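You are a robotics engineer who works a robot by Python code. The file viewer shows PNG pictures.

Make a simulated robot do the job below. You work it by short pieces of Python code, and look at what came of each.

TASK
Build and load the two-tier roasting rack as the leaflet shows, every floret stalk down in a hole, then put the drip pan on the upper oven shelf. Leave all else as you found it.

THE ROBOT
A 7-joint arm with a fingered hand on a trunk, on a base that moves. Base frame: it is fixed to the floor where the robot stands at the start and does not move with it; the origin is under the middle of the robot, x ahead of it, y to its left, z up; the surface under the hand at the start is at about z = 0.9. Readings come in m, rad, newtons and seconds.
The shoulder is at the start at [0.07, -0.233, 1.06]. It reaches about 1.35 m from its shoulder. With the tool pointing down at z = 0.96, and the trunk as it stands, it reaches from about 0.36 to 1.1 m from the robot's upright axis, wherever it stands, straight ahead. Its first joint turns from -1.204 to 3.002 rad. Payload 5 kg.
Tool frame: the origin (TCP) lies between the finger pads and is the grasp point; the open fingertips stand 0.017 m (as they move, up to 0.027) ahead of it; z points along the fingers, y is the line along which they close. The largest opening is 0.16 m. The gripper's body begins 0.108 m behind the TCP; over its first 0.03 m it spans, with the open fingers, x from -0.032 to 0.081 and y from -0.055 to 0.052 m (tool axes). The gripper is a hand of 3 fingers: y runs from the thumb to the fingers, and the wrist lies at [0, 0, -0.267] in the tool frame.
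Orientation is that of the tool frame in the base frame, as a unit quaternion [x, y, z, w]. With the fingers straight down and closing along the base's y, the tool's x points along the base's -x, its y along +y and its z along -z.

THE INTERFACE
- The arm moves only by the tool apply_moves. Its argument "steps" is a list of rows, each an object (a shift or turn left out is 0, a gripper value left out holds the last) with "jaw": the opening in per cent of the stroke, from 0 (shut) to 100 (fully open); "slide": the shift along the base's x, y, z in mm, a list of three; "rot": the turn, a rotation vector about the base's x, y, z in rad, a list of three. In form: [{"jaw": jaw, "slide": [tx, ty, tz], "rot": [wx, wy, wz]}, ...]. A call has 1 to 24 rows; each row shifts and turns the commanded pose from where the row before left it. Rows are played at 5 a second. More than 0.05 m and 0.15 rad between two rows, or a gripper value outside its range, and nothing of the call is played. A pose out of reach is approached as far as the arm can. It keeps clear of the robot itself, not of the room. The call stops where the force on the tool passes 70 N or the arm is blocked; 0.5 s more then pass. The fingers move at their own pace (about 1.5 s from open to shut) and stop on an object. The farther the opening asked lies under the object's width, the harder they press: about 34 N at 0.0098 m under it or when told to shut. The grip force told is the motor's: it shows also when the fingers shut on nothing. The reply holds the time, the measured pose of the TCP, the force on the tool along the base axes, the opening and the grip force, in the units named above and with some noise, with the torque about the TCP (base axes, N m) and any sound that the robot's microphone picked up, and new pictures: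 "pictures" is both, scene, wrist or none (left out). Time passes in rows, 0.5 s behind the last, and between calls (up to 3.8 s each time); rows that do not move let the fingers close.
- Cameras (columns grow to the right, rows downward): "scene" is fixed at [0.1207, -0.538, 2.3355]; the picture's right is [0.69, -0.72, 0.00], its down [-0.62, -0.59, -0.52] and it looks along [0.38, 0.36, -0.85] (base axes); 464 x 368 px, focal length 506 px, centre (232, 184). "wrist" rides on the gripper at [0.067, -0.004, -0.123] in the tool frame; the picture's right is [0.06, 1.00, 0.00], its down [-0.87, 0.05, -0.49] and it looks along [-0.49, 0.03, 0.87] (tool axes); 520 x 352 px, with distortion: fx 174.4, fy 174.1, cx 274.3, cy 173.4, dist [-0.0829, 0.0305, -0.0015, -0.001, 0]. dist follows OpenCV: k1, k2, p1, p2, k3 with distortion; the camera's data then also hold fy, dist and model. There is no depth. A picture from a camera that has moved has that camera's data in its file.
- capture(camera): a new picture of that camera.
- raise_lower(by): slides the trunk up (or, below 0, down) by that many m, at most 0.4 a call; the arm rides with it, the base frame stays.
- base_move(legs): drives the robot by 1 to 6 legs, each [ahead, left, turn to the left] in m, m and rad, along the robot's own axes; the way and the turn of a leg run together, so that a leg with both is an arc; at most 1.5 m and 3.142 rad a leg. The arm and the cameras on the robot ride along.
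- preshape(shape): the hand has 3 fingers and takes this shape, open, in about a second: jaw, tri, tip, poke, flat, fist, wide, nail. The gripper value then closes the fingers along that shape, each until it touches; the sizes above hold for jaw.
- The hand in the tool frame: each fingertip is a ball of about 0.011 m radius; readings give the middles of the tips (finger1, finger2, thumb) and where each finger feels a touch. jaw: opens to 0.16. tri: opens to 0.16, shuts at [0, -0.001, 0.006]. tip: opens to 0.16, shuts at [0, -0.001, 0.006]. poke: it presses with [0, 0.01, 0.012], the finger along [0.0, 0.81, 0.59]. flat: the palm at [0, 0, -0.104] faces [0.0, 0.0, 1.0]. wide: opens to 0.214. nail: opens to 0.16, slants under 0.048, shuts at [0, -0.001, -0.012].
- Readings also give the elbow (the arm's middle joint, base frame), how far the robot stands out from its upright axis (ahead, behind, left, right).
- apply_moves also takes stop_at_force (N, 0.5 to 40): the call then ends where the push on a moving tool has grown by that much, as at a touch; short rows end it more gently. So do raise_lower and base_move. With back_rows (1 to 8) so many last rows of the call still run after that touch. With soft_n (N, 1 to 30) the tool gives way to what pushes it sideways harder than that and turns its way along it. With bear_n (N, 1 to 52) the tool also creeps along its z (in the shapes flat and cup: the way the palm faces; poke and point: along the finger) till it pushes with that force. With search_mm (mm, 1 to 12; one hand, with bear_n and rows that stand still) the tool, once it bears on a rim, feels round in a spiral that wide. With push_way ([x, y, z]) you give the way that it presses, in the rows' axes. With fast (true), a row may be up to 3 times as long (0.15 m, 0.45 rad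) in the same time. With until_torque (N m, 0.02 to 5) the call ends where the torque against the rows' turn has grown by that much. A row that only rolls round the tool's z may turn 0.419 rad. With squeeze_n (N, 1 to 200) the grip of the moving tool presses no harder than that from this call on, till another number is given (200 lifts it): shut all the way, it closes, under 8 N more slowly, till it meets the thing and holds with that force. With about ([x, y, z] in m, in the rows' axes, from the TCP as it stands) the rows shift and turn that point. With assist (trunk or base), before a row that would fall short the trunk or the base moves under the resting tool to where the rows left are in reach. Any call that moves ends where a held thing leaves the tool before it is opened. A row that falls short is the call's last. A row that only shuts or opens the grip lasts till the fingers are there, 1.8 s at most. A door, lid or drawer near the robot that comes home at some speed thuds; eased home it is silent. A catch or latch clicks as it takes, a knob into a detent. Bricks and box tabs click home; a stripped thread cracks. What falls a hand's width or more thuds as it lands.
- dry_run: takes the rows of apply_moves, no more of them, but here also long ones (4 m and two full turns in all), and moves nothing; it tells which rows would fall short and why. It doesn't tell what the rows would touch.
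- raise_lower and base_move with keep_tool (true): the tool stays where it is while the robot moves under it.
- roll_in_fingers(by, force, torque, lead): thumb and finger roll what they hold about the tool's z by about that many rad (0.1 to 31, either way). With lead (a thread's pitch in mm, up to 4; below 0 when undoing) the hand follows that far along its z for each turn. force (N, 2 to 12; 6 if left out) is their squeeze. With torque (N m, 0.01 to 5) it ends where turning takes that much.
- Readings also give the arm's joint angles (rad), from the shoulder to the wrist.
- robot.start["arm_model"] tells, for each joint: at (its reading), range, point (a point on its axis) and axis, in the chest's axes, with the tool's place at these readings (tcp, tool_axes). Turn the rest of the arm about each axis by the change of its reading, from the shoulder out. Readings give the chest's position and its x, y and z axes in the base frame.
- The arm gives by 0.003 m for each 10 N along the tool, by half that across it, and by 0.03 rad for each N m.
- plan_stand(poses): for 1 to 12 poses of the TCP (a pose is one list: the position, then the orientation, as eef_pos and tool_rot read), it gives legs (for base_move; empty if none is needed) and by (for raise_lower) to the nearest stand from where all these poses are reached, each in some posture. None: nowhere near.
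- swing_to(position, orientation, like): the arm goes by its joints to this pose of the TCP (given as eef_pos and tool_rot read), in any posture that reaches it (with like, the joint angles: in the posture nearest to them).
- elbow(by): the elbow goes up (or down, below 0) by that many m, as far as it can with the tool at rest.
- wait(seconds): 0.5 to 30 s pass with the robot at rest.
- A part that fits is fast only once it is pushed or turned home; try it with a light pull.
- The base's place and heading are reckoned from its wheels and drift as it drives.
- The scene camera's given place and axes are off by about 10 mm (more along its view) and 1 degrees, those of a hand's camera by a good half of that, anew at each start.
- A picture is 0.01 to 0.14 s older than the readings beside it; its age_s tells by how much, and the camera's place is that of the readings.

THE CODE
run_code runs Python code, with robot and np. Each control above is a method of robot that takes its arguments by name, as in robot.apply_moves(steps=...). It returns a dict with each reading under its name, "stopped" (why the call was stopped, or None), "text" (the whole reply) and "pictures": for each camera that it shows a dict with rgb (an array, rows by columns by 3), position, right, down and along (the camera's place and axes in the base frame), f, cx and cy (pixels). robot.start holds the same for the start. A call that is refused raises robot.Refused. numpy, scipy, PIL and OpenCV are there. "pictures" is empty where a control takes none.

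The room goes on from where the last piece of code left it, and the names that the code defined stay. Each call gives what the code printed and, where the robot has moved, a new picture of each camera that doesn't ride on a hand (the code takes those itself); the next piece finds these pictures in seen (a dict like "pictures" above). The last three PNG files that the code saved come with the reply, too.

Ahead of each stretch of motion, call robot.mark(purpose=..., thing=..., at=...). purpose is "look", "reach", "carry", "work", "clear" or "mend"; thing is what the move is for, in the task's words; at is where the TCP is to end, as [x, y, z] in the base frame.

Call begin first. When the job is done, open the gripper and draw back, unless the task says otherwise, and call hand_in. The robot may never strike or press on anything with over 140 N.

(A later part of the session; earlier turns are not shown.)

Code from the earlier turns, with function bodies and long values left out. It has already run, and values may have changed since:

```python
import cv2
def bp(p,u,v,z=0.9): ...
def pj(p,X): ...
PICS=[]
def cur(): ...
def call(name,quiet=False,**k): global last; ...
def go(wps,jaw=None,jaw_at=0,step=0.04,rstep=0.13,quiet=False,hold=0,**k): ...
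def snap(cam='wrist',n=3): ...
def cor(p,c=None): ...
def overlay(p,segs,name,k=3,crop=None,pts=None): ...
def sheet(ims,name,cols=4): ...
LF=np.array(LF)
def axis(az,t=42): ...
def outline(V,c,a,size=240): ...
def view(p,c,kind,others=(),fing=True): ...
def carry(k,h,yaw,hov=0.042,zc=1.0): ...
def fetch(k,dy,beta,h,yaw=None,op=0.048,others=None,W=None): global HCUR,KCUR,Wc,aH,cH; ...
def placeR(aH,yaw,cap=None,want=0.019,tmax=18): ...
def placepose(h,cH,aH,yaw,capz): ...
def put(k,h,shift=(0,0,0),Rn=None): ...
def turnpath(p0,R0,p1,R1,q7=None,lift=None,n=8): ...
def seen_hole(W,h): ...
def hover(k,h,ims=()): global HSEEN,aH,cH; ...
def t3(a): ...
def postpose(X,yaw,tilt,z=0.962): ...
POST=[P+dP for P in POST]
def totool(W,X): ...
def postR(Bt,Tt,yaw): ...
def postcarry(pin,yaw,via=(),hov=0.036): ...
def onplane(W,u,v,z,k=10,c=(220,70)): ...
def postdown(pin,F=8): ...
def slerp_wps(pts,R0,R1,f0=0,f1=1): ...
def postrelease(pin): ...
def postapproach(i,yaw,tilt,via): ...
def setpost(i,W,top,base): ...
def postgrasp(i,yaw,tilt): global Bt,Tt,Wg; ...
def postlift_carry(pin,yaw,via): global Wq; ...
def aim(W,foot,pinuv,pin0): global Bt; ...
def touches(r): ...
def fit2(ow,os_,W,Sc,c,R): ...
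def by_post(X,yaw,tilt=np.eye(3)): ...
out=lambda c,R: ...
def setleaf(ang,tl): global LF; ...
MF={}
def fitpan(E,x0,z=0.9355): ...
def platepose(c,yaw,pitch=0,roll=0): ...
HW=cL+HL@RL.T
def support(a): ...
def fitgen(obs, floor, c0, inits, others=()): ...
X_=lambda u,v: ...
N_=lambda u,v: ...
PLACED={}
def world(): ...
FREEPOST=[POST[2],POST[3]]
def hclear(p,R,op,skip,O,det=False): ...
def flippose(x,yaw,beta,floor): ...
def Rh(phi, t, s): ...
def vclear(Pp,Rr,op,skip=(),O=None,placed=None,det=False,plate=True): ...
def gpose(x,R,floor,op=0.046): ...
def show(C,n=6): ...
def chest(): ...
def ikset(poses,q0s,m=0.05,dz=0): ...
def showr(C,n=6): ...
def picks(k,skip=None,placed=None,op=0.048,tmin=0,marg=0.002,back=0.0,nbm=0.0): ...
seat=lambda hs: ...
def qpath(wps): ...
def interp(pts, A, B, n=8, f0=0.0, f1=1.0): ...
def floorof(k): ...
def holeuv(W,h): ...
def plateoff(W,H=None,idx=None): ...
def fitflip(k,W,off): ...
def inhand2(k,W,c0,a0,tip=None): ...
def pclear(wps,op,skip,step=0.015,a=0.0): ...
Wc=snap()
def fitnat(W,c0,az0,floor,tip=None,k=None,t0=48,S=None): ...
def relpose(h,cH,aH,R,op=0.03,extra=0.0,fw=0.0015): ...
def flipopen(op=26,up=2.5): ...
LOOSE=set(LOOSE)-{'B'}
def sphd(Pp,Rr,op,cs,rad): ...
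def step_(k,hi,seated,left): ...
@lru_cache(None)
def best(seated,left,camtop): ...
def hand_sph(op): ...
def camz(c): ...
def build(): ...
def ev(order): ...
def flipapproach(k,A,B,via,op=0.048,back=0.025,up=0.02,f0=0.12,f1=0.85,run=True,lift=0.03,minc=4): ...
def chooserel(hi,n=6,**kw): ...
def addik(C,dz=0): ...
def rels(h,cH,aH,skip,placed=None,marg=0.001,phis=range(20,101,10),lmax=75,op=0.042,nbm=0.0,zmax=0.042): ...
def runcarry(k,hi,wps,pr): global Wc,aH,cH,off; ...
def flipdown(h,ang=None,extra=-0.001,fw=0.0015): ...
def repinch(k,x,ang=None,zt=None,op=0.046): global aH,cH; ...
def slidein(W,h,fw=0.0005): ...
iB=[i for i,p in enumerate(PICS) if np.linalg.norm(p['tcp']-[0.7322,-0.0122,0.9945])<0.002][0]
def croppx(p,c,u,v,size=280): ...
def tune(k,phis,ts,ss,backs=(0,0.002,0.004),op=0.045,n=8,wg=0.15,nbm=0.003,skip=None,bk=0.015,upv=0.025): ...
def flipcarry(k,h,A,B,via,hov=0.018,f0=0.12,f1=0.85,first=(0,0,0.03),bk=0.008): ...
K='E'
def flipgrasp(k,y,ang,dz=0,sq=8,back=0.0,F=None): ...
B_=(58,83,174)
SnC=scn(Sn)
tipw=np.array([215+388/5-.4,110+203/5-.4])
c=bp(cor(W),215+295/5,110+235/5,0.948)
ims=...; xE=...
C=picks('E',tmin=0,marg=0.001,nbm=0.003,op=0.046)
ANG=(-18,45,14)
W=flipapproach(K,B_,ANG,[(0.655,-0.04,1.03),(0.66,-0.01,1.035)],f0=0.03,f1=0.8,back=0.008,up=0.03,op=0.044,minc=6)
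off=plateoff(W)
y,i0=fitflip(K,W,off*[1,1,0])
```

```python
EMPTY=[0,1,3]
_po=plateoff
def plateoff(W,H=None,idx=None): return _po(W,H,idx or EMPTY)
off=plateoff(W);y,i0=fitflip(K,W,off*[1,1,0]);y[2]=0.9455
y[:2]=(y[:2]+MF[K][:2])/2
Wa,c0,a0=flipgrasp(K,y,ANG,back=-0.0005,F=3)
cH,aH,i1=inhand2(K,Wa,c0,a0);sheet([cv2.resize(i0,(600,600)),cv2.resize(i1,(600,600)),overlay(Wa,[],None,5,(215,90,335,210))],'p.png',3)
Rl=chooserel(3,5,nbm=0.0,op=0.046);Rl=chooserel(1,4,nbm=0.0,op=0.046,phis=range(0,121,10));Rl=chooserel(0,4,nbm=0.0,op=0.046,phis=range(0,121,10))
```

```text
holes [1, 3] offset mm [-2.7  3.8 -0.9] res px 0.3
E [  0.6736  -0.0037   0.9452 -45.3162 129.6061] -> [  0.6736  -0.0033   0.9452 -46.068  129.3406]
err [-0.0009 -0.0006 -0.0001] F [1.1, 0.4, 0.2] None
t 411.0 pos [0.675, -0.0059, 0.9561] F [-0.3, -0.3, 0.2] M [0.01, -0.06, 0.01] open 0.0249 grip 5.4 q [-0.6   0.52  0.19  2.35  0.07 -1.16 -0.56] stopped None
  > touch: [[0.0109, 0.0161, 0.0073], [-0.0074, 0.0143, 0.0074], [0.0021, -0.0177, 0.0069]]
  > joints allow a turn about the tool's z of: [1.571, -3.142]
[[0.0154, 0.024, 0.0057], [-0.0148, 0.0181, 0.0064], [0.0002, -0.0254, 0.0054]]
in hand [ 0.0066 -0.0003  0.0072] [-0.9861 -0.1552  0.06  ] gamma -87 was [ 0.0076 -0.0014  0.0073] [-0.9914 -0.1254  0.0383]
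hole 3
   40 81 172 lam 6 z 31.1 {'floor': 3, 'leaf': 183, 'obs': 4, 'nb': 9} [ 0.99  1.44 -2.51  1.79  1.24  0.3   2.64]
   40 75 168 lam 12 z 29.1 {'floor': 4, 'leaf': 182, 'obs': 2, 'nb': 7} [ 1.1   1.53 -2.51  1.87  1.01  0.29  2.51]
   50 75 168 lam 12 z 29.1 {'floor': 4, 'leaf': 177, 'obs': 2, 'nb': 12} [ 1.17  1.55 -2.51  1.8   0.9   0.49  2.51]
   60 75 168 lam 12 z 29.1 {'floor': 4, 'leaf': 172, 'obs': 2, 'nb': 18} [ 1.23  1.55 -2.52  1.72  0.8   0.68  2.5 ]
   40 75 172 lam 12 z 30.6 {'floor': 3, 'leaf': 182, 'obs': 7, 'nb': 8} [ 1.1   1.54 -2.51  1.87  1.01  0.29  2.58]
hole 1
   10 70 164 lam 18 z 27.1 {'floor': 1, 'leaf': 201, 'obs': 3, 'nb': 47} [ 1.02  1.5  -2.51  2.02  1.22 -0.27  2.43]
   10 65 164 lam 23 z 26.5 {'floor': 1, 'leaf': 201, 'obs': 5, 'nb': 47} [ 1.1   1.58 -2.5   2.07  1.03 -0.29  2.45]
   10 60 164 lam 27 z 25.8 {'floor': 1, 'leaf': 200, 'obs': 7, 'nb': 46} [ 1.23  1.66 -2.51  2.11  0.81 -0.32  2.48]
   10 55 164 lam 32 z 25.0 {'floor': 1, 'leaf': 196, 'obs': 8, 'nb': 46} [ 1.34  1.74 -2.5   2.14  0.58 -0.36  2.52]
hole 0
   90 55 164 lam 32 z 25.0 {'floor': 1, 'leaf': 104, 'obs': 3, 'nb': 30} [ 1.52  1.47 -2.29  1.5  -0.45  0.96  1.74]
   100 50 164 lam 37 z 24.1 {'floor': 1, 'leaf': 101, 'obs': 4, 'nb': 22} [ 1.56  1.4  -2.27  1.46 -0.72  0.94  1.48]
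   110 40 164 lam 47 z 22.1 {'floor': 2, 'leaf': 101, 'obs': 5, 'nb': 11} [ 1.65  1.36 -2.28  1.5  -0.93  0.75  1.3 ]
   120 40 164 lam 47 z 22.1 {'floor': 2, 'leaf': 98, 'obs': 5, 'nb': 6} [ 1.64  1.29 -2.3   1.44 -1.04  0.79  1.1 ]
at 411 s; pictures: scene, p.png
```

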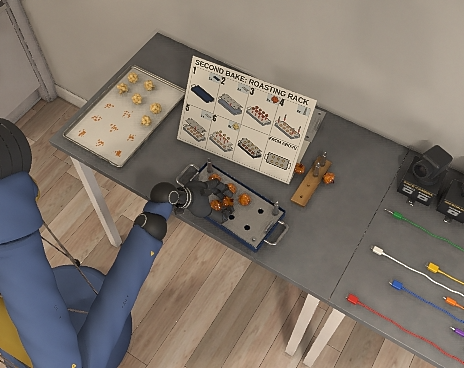

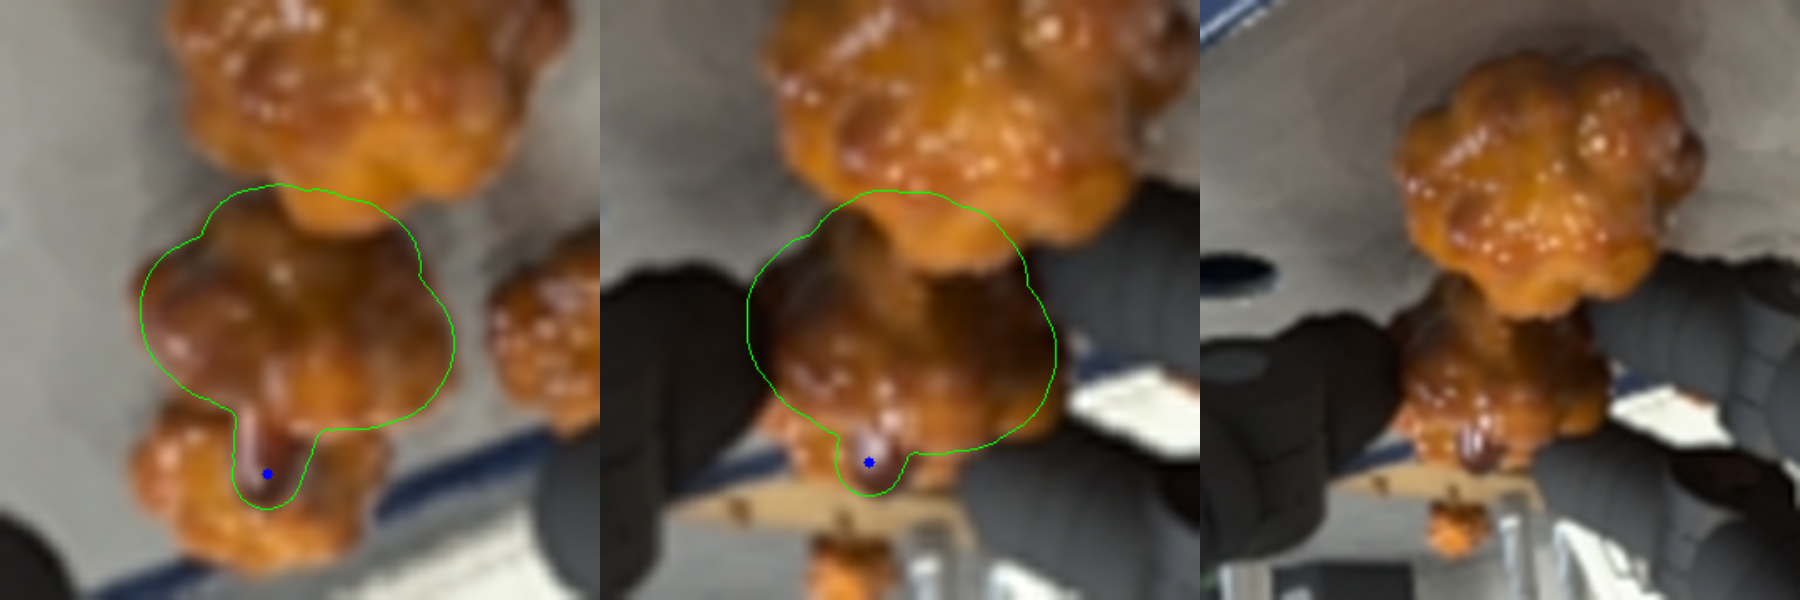

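```python
c=MF['G'][:3];vs=[]
for i in range(iB,len(PICS)):
    p=PICS[i];pc=cor(p);uv=pj(pc,c)[0];d=c-pc['position']
    if d@pc['along']>0.05 and 10<uv[0]<510 and 10<uv[1]<340:
        V=view(p,c,'r');vs.append((V['m'].sum()*1.0,i,np.linalg.norm(d)))
vs.sort(reverse=True);print([(round(a),i,round(d,2)) for a,i,d in vs[:14]])
sel=[i for a,i,d in vs[:11]]
sheet([outline(view(p,c,'r'),c,axis(*MF['G'][3:]),280) for p in [SnC]+[PICS[i] for i in sel]],'c.png',4)
```

```text
[(1178, 83, np.float64(0.3)), (1130, 82, np.float64(0.3)), (1076, 96, np.float64(0.46)), (1020, 95, np.float64(0.45)), (928, 81, np.float64(0.33)), (794, 93, np.float64(0.46)), (769, 122, np.float64(0.43)), (747, 103, np.float64(0.23)), (702, 114, np.float64(0.33)), (682, 97, np.float64(0.46)), (657, 94, np.float64(0.46)), (595, 118, np.float64(0.39)), (590, 115, np.float64(0.34)), (553, 113, np.float64(0.34))]
at 411 s; pictures: c.png
```

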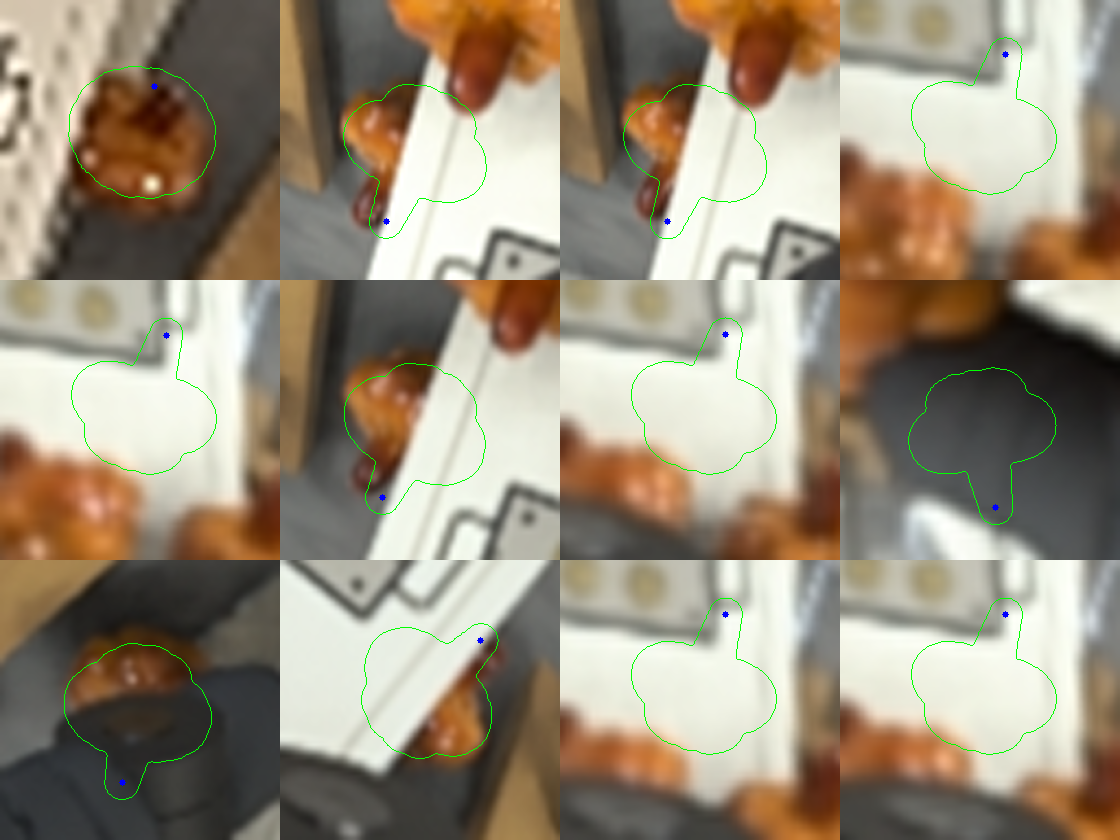

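```python
B_=(12,60,166)
wps,pr=flipcarry(K,HW[1],ANG,B_,[(0.672,-0.03,1.03),(0.67,-0.085,1.03)],f0=0.05,f1=0.85,first=(0,0,0.035),bk=0.0)
pc=pclear(wps,0.028,K,a=0.08);assert min(v[0] for v in pc.values())>8
runcarry(K,1,wps,pr)
```

```text
{'floor': (21, 96), 'leaf': (161, 0), 'obs': (19, 96), 'nb': (20, 0)} ik 0.0 [-0.54  0.23  0.89  2.12 -0.96 -0.33  1.99] lam 27 every row is in reach
{'floor': 3, 'leaf': 199, 'obs': 6, 'nb': 47}
t 416.0 pos [0.664, -0.1068, 0.9734] F [1.0, 0.5, -0.6] M [0.0, 0.02, 0.0] open 0.0234 grip 5.4 q [-0.69  0.36  0.77  2.14 -0.74 -0.27  2.06] stopped None
  > touch: [[0.0114, 0.016, 0.0073], [-0.0072, 0.0142, 0.0056], [0.0025, -0.0158, 0.0072]]
  > joints allow a turn about the tool's z of: [1.047, -5.236]
[[0.0154, 0.024, 0.0057], [-0.0148, 0.0159, 0.0057], [0.0002, -0.0254, 0.0054]]
holes [1] offset mm [-0.7  2.7 -0.1] res px 0.0
in hand [0.0069 0.0012 0.0072] [-0.9764 -0.1333  0.17  ] gamma -80 was [ 0.0066 -0.0003  0.0072] [-0.9861 -0.1552  0.06  ]
at 416 s; pictures: scene, p.png, w.png
```

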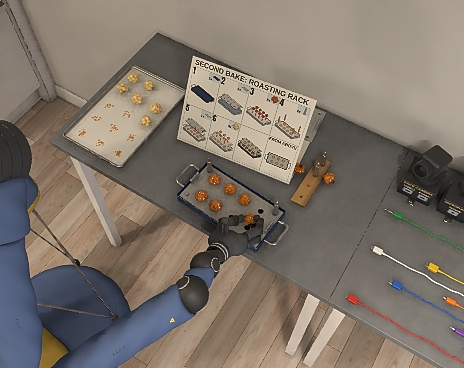

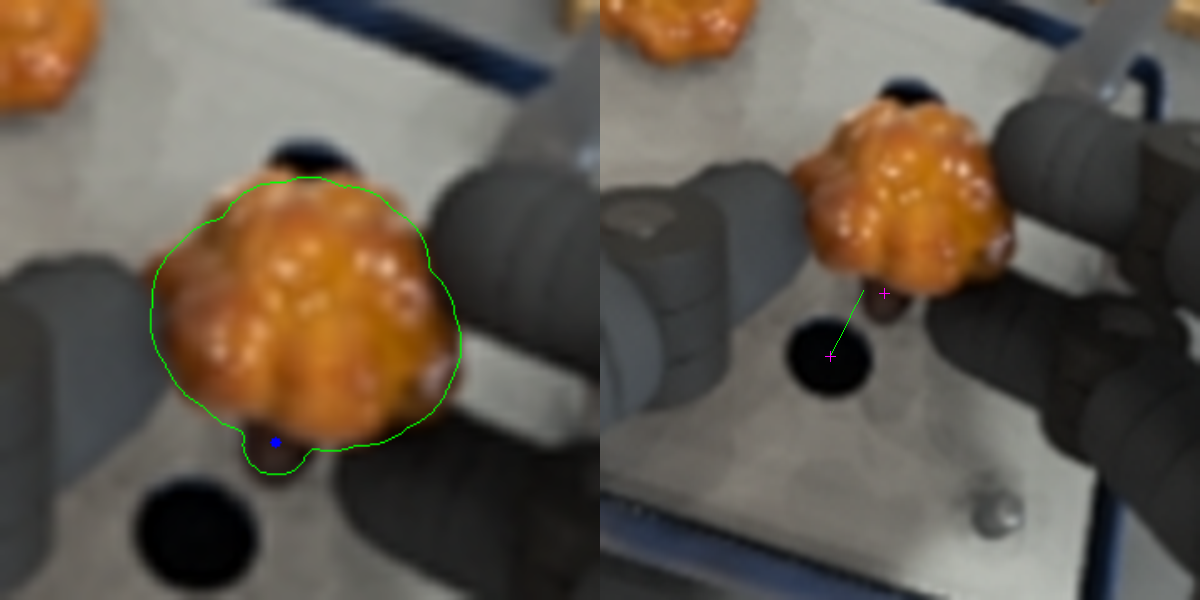

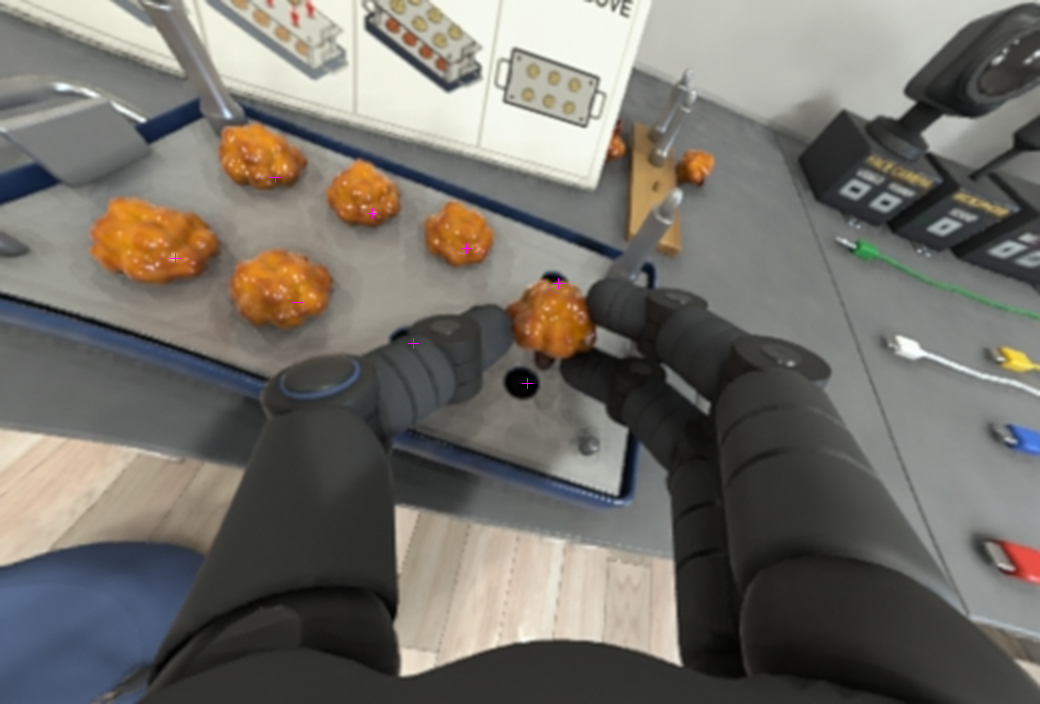

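```python
cH,aH,i2=inhand2(K,Wc,cH,aH,np.array([215+285/5-.4,120+302/5-.4]))
W,im=flipdown(HW[1]+off*[1,1,0],None,-0.001,fw=0.0015)
W,im2=flipopen(op=30,up=2.5);sheet([im,im2],'p.png',2)
```

```text
in hand [0.0068 0.0014 0.0071] [-0.9846 -0.1302  0.1165] gamma -83 was [0.0069 0.0012 0.0072] [-0.9764 -0.1333  0.17  ]
lam 24 z 26.3 left [-0.0003  0.0002 -0.0001] [0.0, 0.2, -0.3] None
tip [0.001  0.0009 0.0052] lam 24.028258230024722
t 419.3 pos [0.6617, -0.101, 0.9572] F [-0.3, -0.2, 0.1] M [-0.01, 0.0, 0.01] open 0.047 grip 0.1 q [-0.69  0.34  0.75  2.13 -0.72 -0.27  2.02] stopped None
  > joints allow a turn about the tool's z of: [1.047, -5.236]
[[0.0145, 0.0349, 0.0059], [-0.0147, 0.0347, 0.0055], [0.0008, -0.0365, 0.0056]]
at 419 s; pictures: scene, p.png
```

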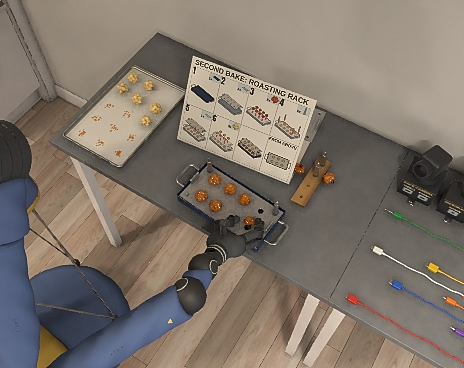

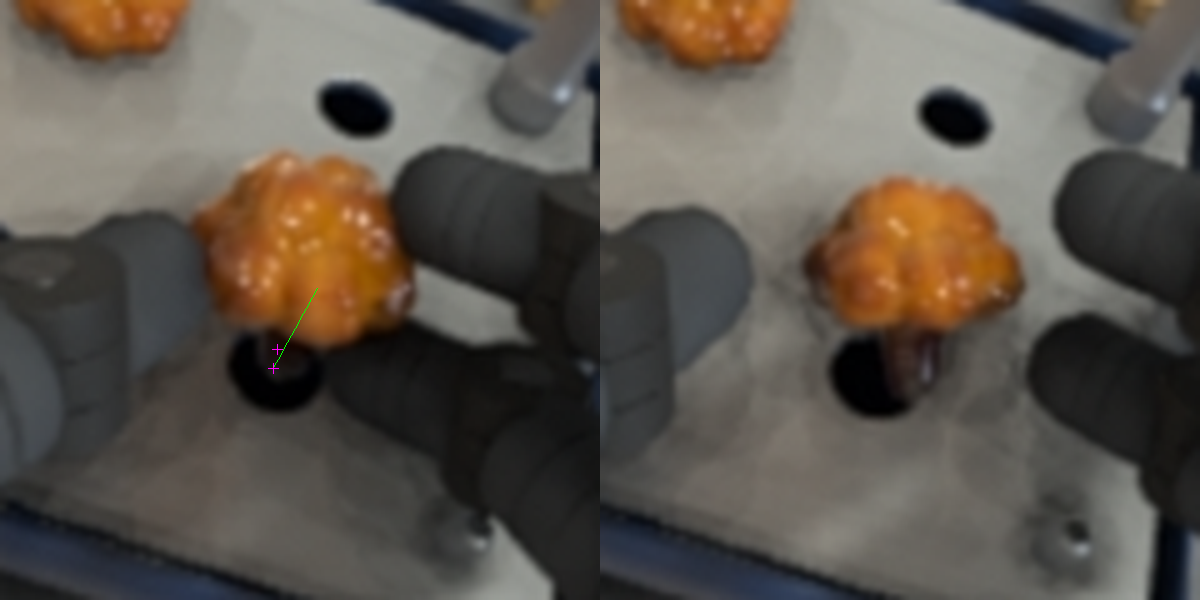

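```python
H=HW[1]+off*[1,1,0]
s=bp(cor(W),215+274/5-.4,110+374/5-.4,H[2]);print(s-H);H=s
x,i3=fitnat(W,H+[0.015,-0.004,0.019],-150,H[2],np.array([215+315/5-.4,110+380/5-.4]),K);print('tip-h',x[:3]+0.023*axis(*x[3:])-H)
def repinch(k,x,ang=None,gx=-0.003,op=0.046):
    global cH,aH
    p0,R=cur();R=R if ang is None else Rh(*ang);a=axis(*x[3:]);p=x[:3]+0.0025*a-R@np.array([gx,0,0.0057]);t=op/2+0.011
    low=(p+np.array([[0.015,t,0.006],[-0.015,t,0.006],[0,-t,0.006],[-0.015,0.024,0.006]])@R.T)[:,2].min()-0.011;p[2]+=max(0,0.9312+0.001-low)
    print('to',p,{q:round(v[0]*1000) for q,v in vclear(p[None],R[None],op,[k]).items()})
    robot.mark(purpose='mend',thing='glazed floret',at=[float(v) for v in p])
    r=go([(p,R)],jaw=op/0.0016,step=0.008,rstep=0.06,quiet=True,stop_at_force=5)
    r=call('apply_moves',steps=[{'jaw':0}]*6,squeeze_n=8);print(r['fingertips'])
    W=snap();cH,aH,i1=inhand2(k,W,totool(W,x[:3]),W['R'].T@a);return W,i1
W,i1=repinch(K,x)
W1=W;print(W['tcp']+W['R']@(cH+0.023*aH)-H)
W,e,im=slidein(W,H,0.001)
sheet([cv2.resize(i3,(600,600)),cv2.resize(i1,(600,600)),im],'p.png',3)
```

```text
[-0.0016  0.0012  0.    ]
fit [   0.6749   -0.1       0.9496 -143.7645   48.1866] tip [ 0.6611 -0.1102  0.9343]
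tip-h [ 0.0016 -0.0069  0.0037]
to [ 0.6699 -0.1012  0.9538] {'floor': 2, 'leaf': 192, 'obs': 6, 'nb': 40}
t 422.1 pos [0.6688, -0.102, 0.9535] F [0.3, 0.3, 0.7] M [0.03, 0.0, 0.01] open 0.0269 grip 5.4 q [-0.67  0.34  0.74  2.11 -0.72 -0.27  2.02] stopped None
  > mean force: [-0.24, -0.02, 0.18]
  > touch: [[0.0095, 0.0131, 0.0068], [-0.0093, 0.0178, 0.008], [-0.0009, -0.0178, 0.0079]]
  > joints allow a turn about the tool's z of: [1.047, -5.236]
[[0.0152, 0.0211, 0.0058], [-0.0152, 0.0236, 0.0061], [0.0004, -0.0268, 0.0052]]
in hand [0.0013 0.0011 0.0075] [-0.9825 -0.0874 -0.1644] gamma -99 was [-0.     -0.0006  0.0075] [-0.9631  0.0721 -0.2593]
[ 0.0032 -0.0043  0.0029]
tip off [0.0009 0.0005 0.0042] [-0.1, 0.0, -0.9]
at 423 s; pictures: scene, p.png
```

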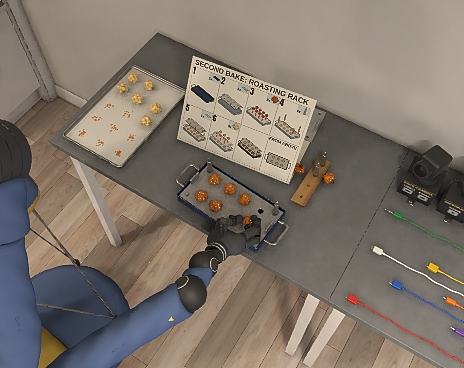

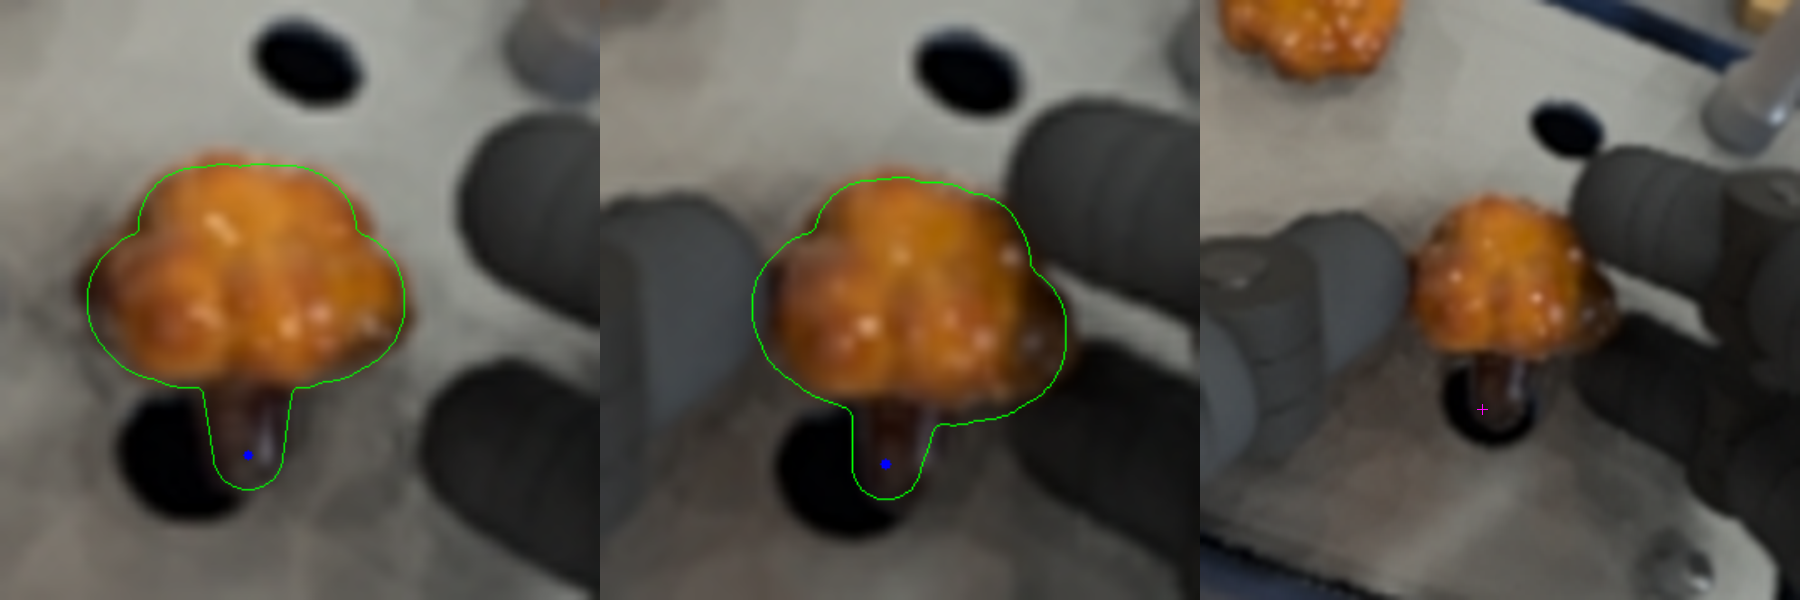

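```python
r=call('apply_moves',steps=[{'slide':[0.8,2.2,-1.0]},{'slide':[0,0,-0.5]}],quiet=True)
W=snap();im=overlay(W,[],None,5,(215,110,335,230))
W,im2=flipopen(op=30,up=2.5);sheet([im,im2],'p.png',2)
```

```text
t 425.1 pos [0.6673, -0.0943, 0.9552] F [-0.2, -0.2, -0.1] M [0.01, 0.0, -0.01] open 0.0476 grip 0.2 q [-0.67  0.34  0.74  2.12 -0.72 -0.28  2.01] stopped None
  > joints allow a turn about the tool's z of: [1.047, -5.236]
[[0.0151, 0.0343, 0.0068], [-0.0149, 0.0342, 0.0053], [-0.0004, -0.0362, 0.0046]]
at 425 s; pictures: scene, p.png
```

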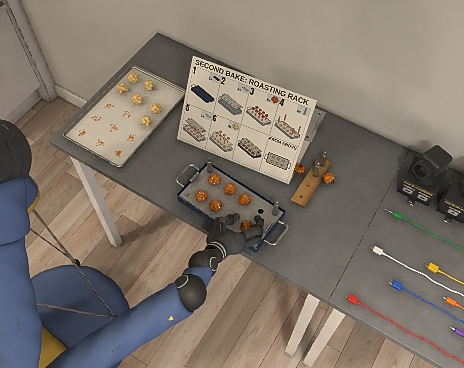

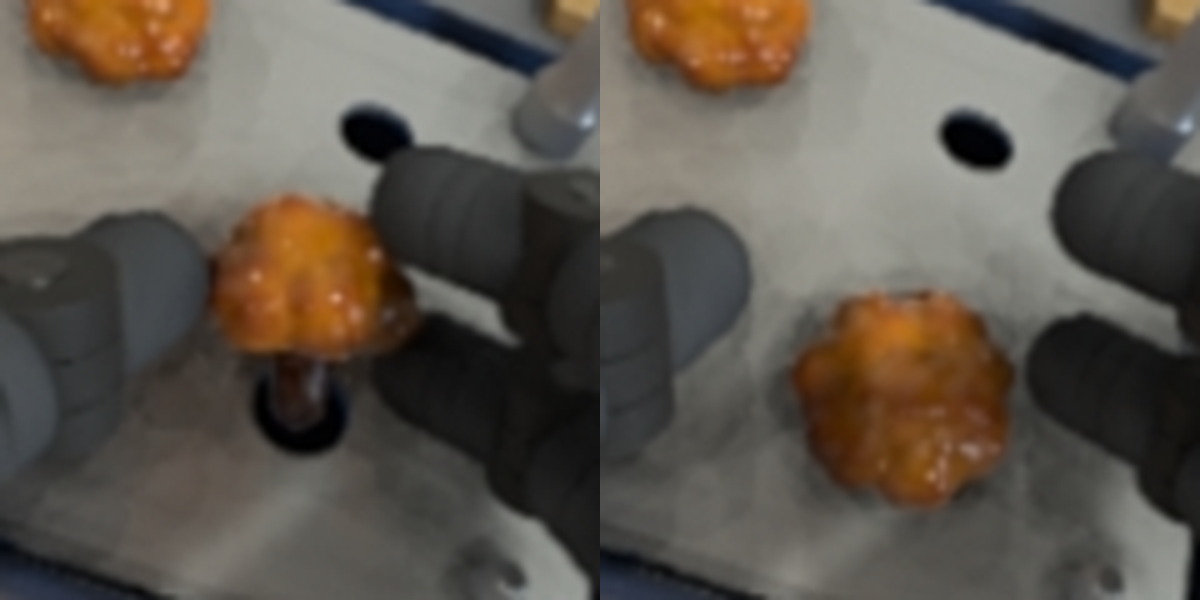

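```python
LOOSE.discard('E');PLACED['E']=HW[1]+[0,0,0.008];EMPTY=[0,3]
K='H';c=MF['H'][:3];vs=[]
for i in range(iB,len(PICS)):
    p=PICS[i];pc=cor(p);uv=pj(pc,c)[0];d=c-pc['position']
    if d@pc['along']>0.05 and 15<uv[0]<505 and 15<uv[1]<335:
        V=view(p,c,'r');vs.append((np.linalg.norm(d),i,V['m'].sum()))
vs=sorted([v for v in vs if 700<v[2]<1500]);print([(round(d,2),i) for d,i,a in vs[:8]])
sel=[vs[0][1],vs[1][1],vs[2][1],vs[4][1]]
x,ims=fitgen([(PICS[i],None,1) for i in sel]+[(SnC,None,0.7)],0.9003,c,[(-70,45),(-120,45),(-30,45)]);sheet(ims,'c.png',5);MF['H']=x
```

```text
[(np.float64(0.2), 104), (np.float64(0.22), 103), (np.float64(0.27), 112), (np.float64(0.29), 111), (np.float64(0.34), 117), (np.float64(0.35), 116), (np.float64(0.37), 114), (np.float64(0.37), 115)]
[  0.9829  -0.1724   0.9209 -66.2332  47.432 ] [(array([-66.,  47.]), 778), (array([-67.,  47.]), 778), (array([-66.,  47.]), 778)]
at 425 s; pictures: c.png
```

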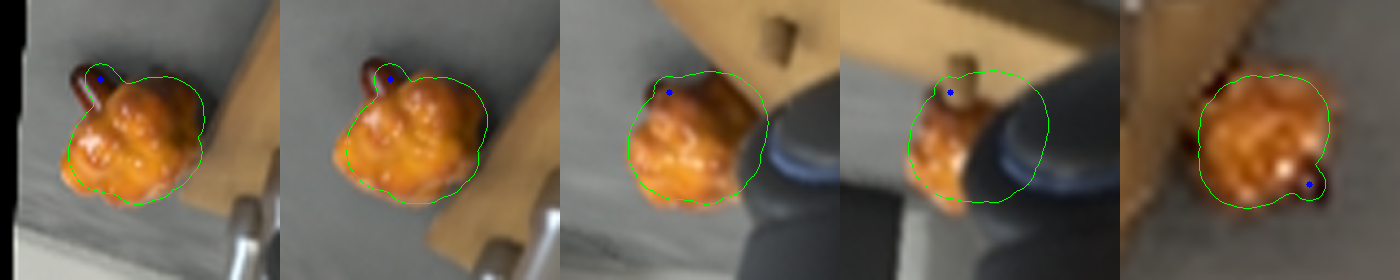

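```python
MF['H']=np.array([0.984,-0.1752,0.9195,-68,48]);print(FREEPOST,POST)
for uv in [(400,189),(432,205),(405,157),(437,146)]:print(uv,bp(SnC,*uv,0.9),bp(SnC,*uv,1.0))
C=addik(picks('H',tmin=0,marg=0.003,op=0.046));print(len(C))
for c in sorted(C,key=lambda c:abs(c['g'])+40*abs(c['aH'][1]))[:8]:print(c['phi'],c['t'],c['s'],round(c['g']),round(c['aH'][1],2),c['d'],np.round(c['q'],2))
print()
for c in sorted([c for c in C if c['s']>90 and c['g']<-60],key=lambda c:abs(c['g']+90)+40*abs(c['aH'][1]))[:10]:print(c['phi'],c['t'],c['s'],round(c['g']),round(c['aH'][1],2),c['d'],np.round(c['q'],2))
```

```text
[array([ 0.9703, -0.1327,  0.987 ]), array([ 1.0201, -0.1228,  0.987 ])] [array([ 0.8692, -0.1531,  0.9874]), array([ 0.9206, -0.1426,  0.987 ]), array([ 0.9703, -0.1327,  0.987 ]), array([ 1.0201, -0.1228,  0.987 ])]
(400, 189) [ 1.1222 -0.3662  0.9   ] [ 1.0538 -0.3787  1.    ]
(432, 205) [ 1.1428 -0.4743  0.9   ] [ 1.0731 -0.4793  1.    ]
(405, 157) [ 1.2396 -0.3072  0.9   ] [ 1.1631 -0.3238  1.    ]
(437, 146) [ 1.3538 -0.3614  0.9   ] [ 1.2693 -0.3742  1.    ]
229
-80 10 172 38 -0.07 {'floor': 4, 'leaf': 33, 'obs': 4, 'nb': 65} [ 1.69  0.93 -2.45  1.21 -0.92  0.16 -1.33]
-90 10 164 38 -0.11 {'floor': 4, 'leaf': 30, 'obs': 3, 'nb': 64} [ 1.68  0.91 -2.45  1.17 -0.94  0.2  -1.3 ]
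-60 5 188 43 0.01 {'floor': 4, 'leaf': 53, 'obs': 6, 'nb': 68} [ 1.69  0.97 -2.44  1.2  -0.86  0.24 -1.43]
-70 5 180 43 -0.03 {'floor': 5, 'leaf': 51, 'obs': 5, 'nb': 66} [ 1.69  0.96 -2.44  1.18 -0.88  0.25 -1.4 ]
-80 5 164 43 0.04 {'floor': 5, 'leaf': 50, 'obs': 3, 'nb': 70} [ 1.69  0.94 -2.45  1.17 -0.88  0.26 -1.5 ]
-50 5 196 43 0.04 {'floor': 4, 'leaf': 55, 'obs': 6, 'nb': 69} [ 1.7   0.98 -2.44  1.21 -0.85  0.23 -1.46]
-80 5 172 43 -0.06 {'floor': 5, 'leaf': 50, 'obs': 4, 'nb': 65} [ 1.68  0.95 -2.44  1.17 -0.89  0.26 -1.37]
-90 5 164 43 -0.09 {'floor': 5, 'leaf': 50, 'obs': 3, 'nb': 64} [ 1.68  0.94 -2.44  1.15 -0.9   0.28 -1.34]

90 45 164 -91 0.0 {'floor': 2, 'leaf': 101, 'obs': 14, 'nb': 76} [ 1.26  0.91 -2.16  0.47 -0.75  1.38  1.49]
100 45 172 -92 0.02 {'floor': 2, 'leaf': 103, 'obs': 14, 'nb': 74} [ 1.15  0.74 -2.36  0.13 -0.57  1.71  1.65]
110 40 180 -88 0.03 {'floor': 2, 'leaf': 105, 'obs': 11, 'nb': 71} [ 1.16  0.69 -2.52  0.08 -0.49  1.74  1.74]
100 40 172 -87 0.02 {'floor': 2, 'leaf': 103, 'obs': 12, 'nb': 72} [ 1.25  0.77 -2.39  0.29 -0.82  1.53  1.44]
90 40 164 -86 0.0 {'floor': 2, 'leaf': 101, 'obs': 15, 'nb': 74} [ 1.32  0.95 -2.16  0.6  -0.79  1.22  1.49]
90 50 164 -96 0.0 {'floor': 2, 'leaf': 100, 'obs': 14, 'nb': 76} [ 1.17  0.85 -2.16  0.31 -0.67  1.57  1.54]
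90 45 172 -91 0.14 {'floor': 2, 'leaf': 97, 'obs': 12, 'nb': 73} [ 1.25  0.9  -2.16  0.46 -0.78  1.39  1.6 ]
110 40 172 -88 -0.11 {'floor': 2, 'leaf': 109, 'obs': 9, 'nb': 67} [ 1.15  0.69 -2.52  0.08 -0.5   1.74  1.59]
80 45 164 -88 0.13 {'floor': 2, 'leaf': 95, 'obs': 8, 'nb': 70} [ 1.26  1.07 -2.    0.75 -0.6   1.12  1.77]
100 45 164 -92 -0.12 {'floor': 2, 'leaf': 107, 'obs': 15, 'nb': 70} [ 1.15  0.74 -2.36  0.14 -0.56  1.71  1.52]
at 425 s; pictures: none, as the robot has not moved
```

```python
ANG=(85,43,165)
W=flipapproach(K,B_,ANG,[(0.70,-0.15,1.045),(0.85,-0.21,1.04),(0.96,-0.21,0.99)],f0=0.05,f1=0.9,back=0.02,up=0.02,op=0.048,minc=6,lift=0.04)
y,i0=fitflip(K,W,np.zeros(3));sheet([i0],'c.png',1)
overlay(W,[np.r_[LF,LF[:1]]],'w.png',3,pts=[MF[j][:3] for j in LOOSE]+list(POST))
```

```text
way {'floor': (32, 0), 'leaf': (107, 96), 'obs': (20, 40), 'nb': (16, 0)} in {'floor': 2, 'leaf': 97, 'obs': 11, 'nb': 73} up 2.4 aH [-0.9959  0.0824  0.0378] every row is in reach
t 431.5 pos [0.9827, -0.197, 0.9576] F [-1.2, -0.5, 0.3] M [0.0, 0.01, 0.02] open 0.0476 grip 0.0 q [ 1.26  0.94 -1.87  0.44 -1.29  1.14  1.11] stopped None
  > joints allow a turn about the tool's z of: [1.92, -5.236]
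H [  0.984   -0.1752   0.9195 -68.      48.    ] -> [  0.9846  -0.1714   0.9199 -66.2026  46.1333]
at 432 s; pictures: scene, c.png, w.png
```

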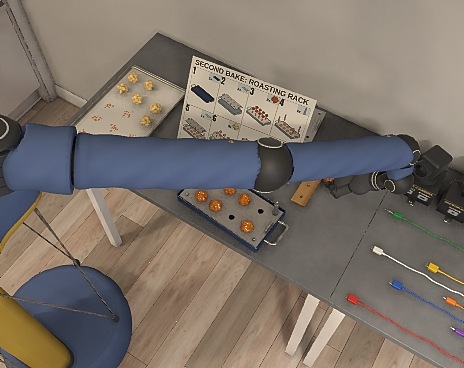

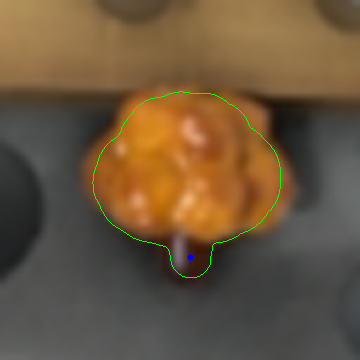

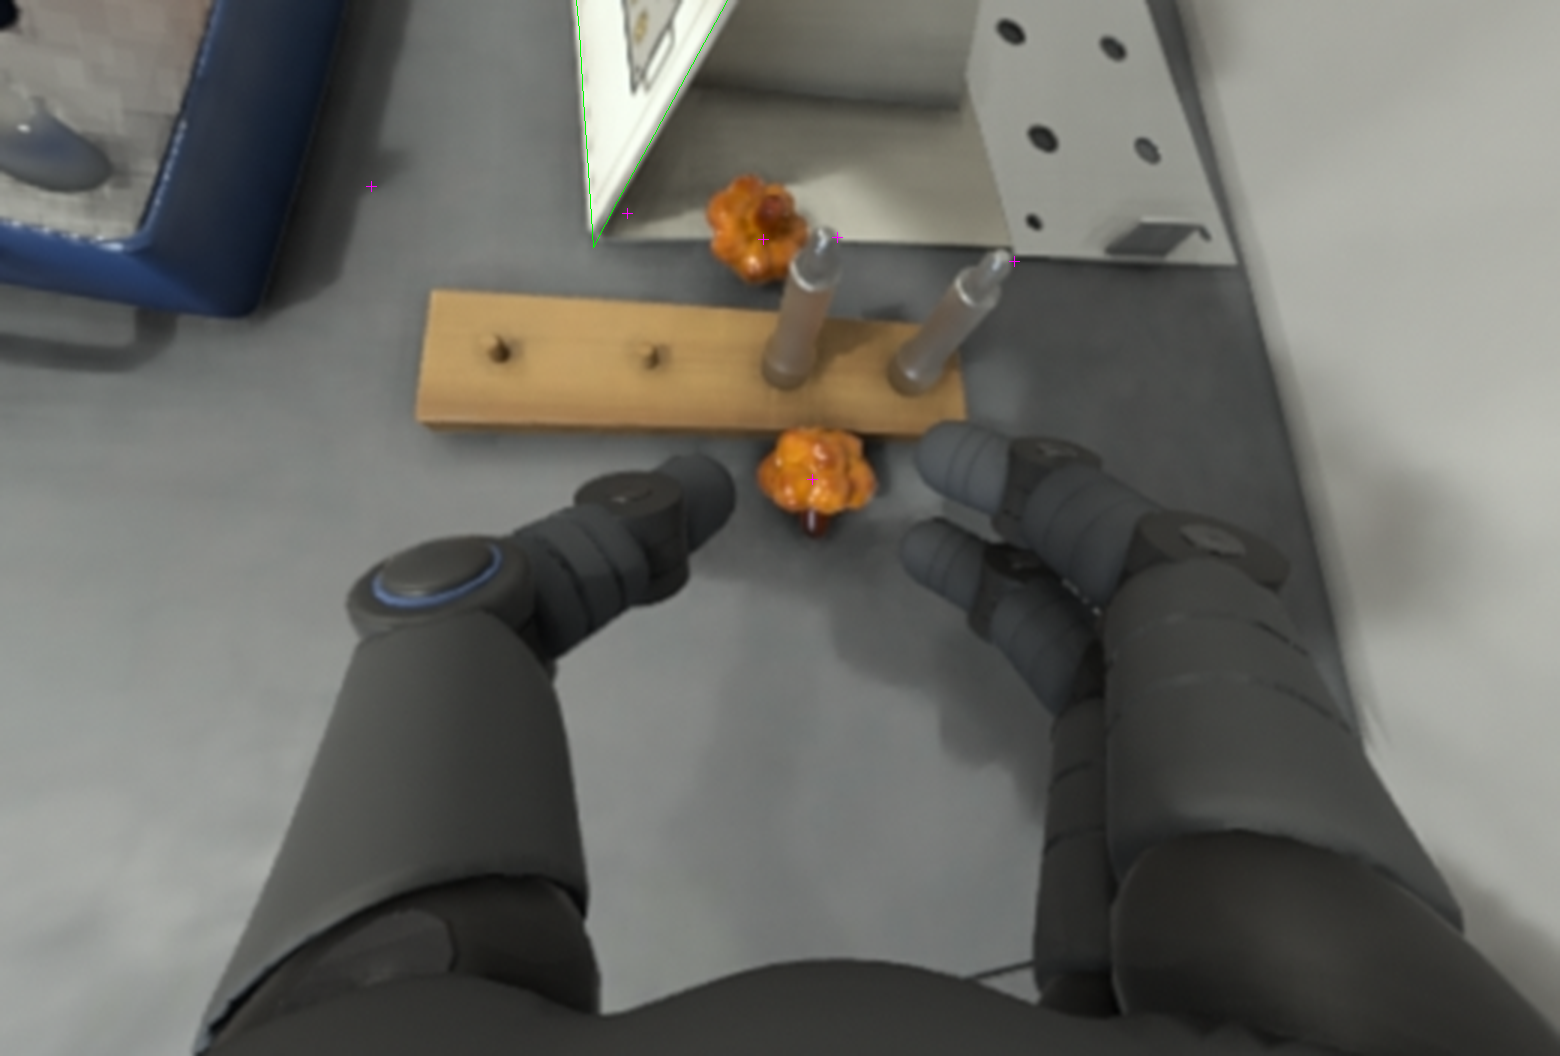

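```python
WG=W;y[1]=-0.1722;MF[K]=y
Wa,c0,a0=flipgrasp(K,y,ANG,back=0.0)
cH,aH,i1=inhand2(K,Wa,c0,a0);sheet([cv2.resize(i1,(600,600)),overlay(Wa,[],None,5,(215,90,335,210))],'p.png',2);WG2=Wa
Rl=chooserel(0,5,nbm=0.0,op=0.046,phis=range(0,131,5));Rl=chooserel(3,5,nbm=0.0,op=0.046,phis=range(0,121,10))
```

```text
err [ 0.0012 -0.0017 -0.0002] F [-0.1, -0.4, 2.5] [None, None, [-0.0071, -0.039, 0.0182]]
t 435.7 pos [0.9863, -0.1776, 0.9252] F [-0.4, -0.1, 0.3] M [0.0, -0.01, -0.01] open 0.029 grip 5.4 q [ 1.21  0.9  -1.84  0.41 -1.24  1.14  1.13] stopped None
  > touch: [[0.0103, 0.0167, 0.0084], [-0.0091, 0.0186, 0.006], [0.0004, -0.0171, 0.0054]]
  > joints allow a turn about the tool's z of: [1.92, -5.411]
[[0.0148, 0.0252, 0.0059], [-0.0154, 0.0244, 0.0064], [0.0007, -0.0273, 0.0055]]
in hand [0.0033 0.     0.0074] [-0.99    0.0807  0.1157] gamma -83 was [ 0.0007 -0.0019  0.0075] [-0.9928  0.093   0.0753]
hole 0
   125 40 172 lam 45 z 21.8 {'floor': 3, 'leaf': 98, 'obs': 9, 'nb': 6} [ 1.65  1.27 -2.3   1.44 -1.11  0.78  1.14]
   120 40 168 lam 46 z 20.6 {'floor': 3, 'leaf': 101, 'obs': 7, 'nb': 4} [ 1.65  1.31 -2.3   1.47 -1.05  0.77  1.17]
   120 40 164 lam 47 z 19.8 {'floor': 1, 'leaf': 104, 'obs': 3, 'nb': 5} [ 1.66  1.31 -2.3   1.47 -1.05  0.77  1.1 ]
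   120 45 172 lam 40 z 22.8 {'floor': 3, 'leaf': 96, 'obs': 8, 'nb': 5} [ 1.61  1.27 -2.29  1.4  -1.07  0.89  1.18]
   125 45 172 lam 40 z 22.8 {'floor': 3, 'leaf': 95, 'obs': 6, 'nb': 7} [ 1.61  1.23 -2.31  1.36 -1.14  0.9   1.07]
hole 3
   50 50 168 lam 37 z 22.3 {'floor': 3, 'leaf': 172, 'obs': 7, 'nb': 6} [ 1.8   1.92 -2.51  2.04 -0.25  0.18  2.23]
   90 70 172 lam 18 z 26.7 {'floor': 3, 'leaf': 163, 'obs': 5, 'nb': 11} [ 1.44  1.52 -2.41  1.6  -0.    1.1   2.07]
   80 70 172 lam 18 z 26.7 {'floor': 3, 'leaf': 169, 'obs': 5, 'nb': 10} [ 1.49  1.58 -2.52  1.67  0.2   0.97  2.24]
   50 40 164 lam 47 z 19.8 {'floor': 1, 'leaf': 167, 'obs': 6, 'nb': 6} [ 1.82  1.88 -2.45  2.09 -0.44  0.02  2.23]
   50 45 164 lam 42 z 20.7 {'floor': 1, 'leaf': 170, 'obs': 5, 'nb': 7} [ 1.85  1.92 -2.49  2.07 -0.37  0.1   2.18]
at 436 s; pictures: scene, p.png
```

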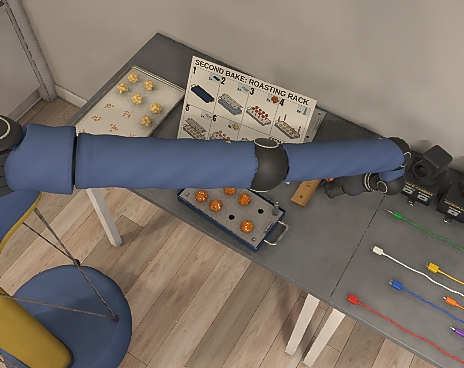

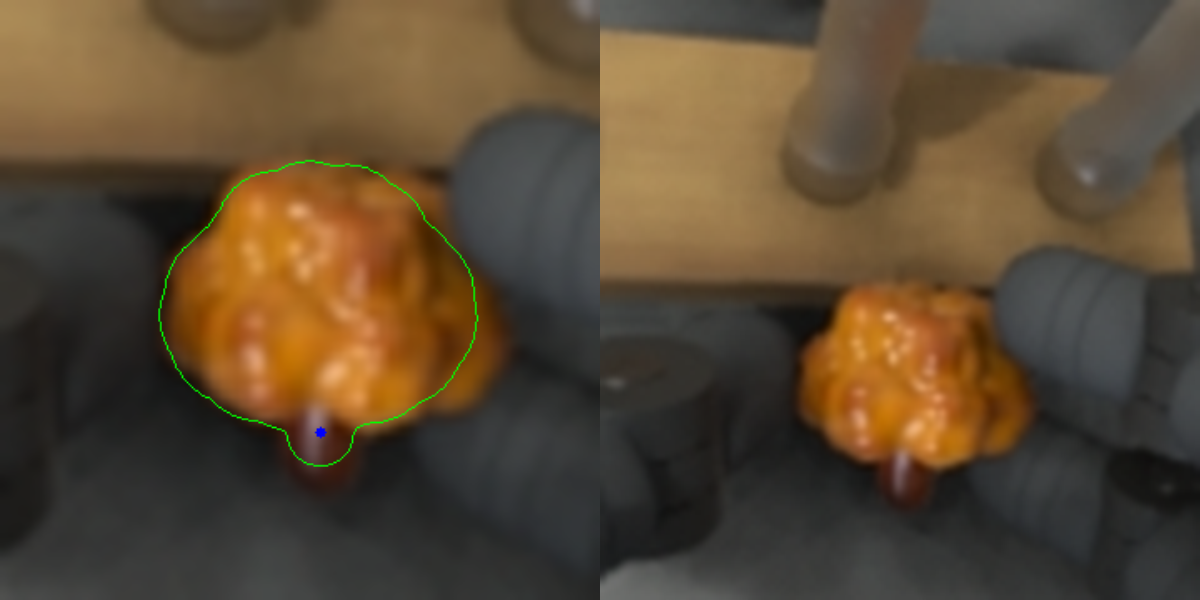

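```python
cH,aH,i1=inhand2(K,Wa,cH+[0,0.0015,0],aH,np.array([215+306/5-.4,90+487/5-.4]))
B_=(116,44,170)
wps,pr=flipcarry(K,HW[0],ANG,B_,[(0.97,-0.205,1.0),(0.87,-0.19,1.045),(0.76,-0.115,1.05),(0.735,-0.09,1.015)],f0=0.1,f1=0.8,first=(0,-0.004,0.025),bk=0.01)
pc=pclear(wps,0.028,K,a=0.08);assert min(v[0] for v in pc.values())>6
runcarry(K,0,wps,pr)
```

```text
in hand [0.0033 0.0013 0.007 ] [-0.9977  0.0388 -0.0548] gamma -93 was [0.0033 0.0015 0.0074] [-0.99    0.0807  0.1157]
{'floor': (20, 96), 'leaf': (95, 28), 'obs': (21, 96), 'nb': (18, 96)} ik 0.0 [ 1.3   1.37 -1.81  1.43 -1.23  0.76  1.16] lam 50 every row is in reach
{'floor': 3, 'leaf': 101, 'obs': 10, 'nb': 4}
t 439.4 pos [0.7231, -0.0927, 0.9749] F [-0.2, 0.1, 0.2] M [-0.01, -0.03, 0.0] open 0.0293 grip 5.3 q [ 1.43  1.37 -1.98  1.46 -1.16  0.78  1.2 ] stopped None
  > touch: [[0.0101, 0.0172, 0.0082], [-0.009, 0.0181, 0.0059], [0.0006, -0.0173, 0.0057]]
  > joints allow a turn about the tool's z of: [1.745, -4.189]
[[0.0151, 0.0245, 0.0063], [-0.0154, 0.0244, 0.0064], [0.0007, -0.0273, 0.0055]]
holes [0, 3] offset mm [ 0.7 -0.8  2. ] res px 1.1
in hand [0.0032 0.0017 0.0069] [-0.994   0.0106 -0.1085] gamma -96 was [0.0033 0.0013 0.007 ] [-0.9977  0.0388 -0.0548]
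at 439 s; pictures: scene, p.png, w.png
```

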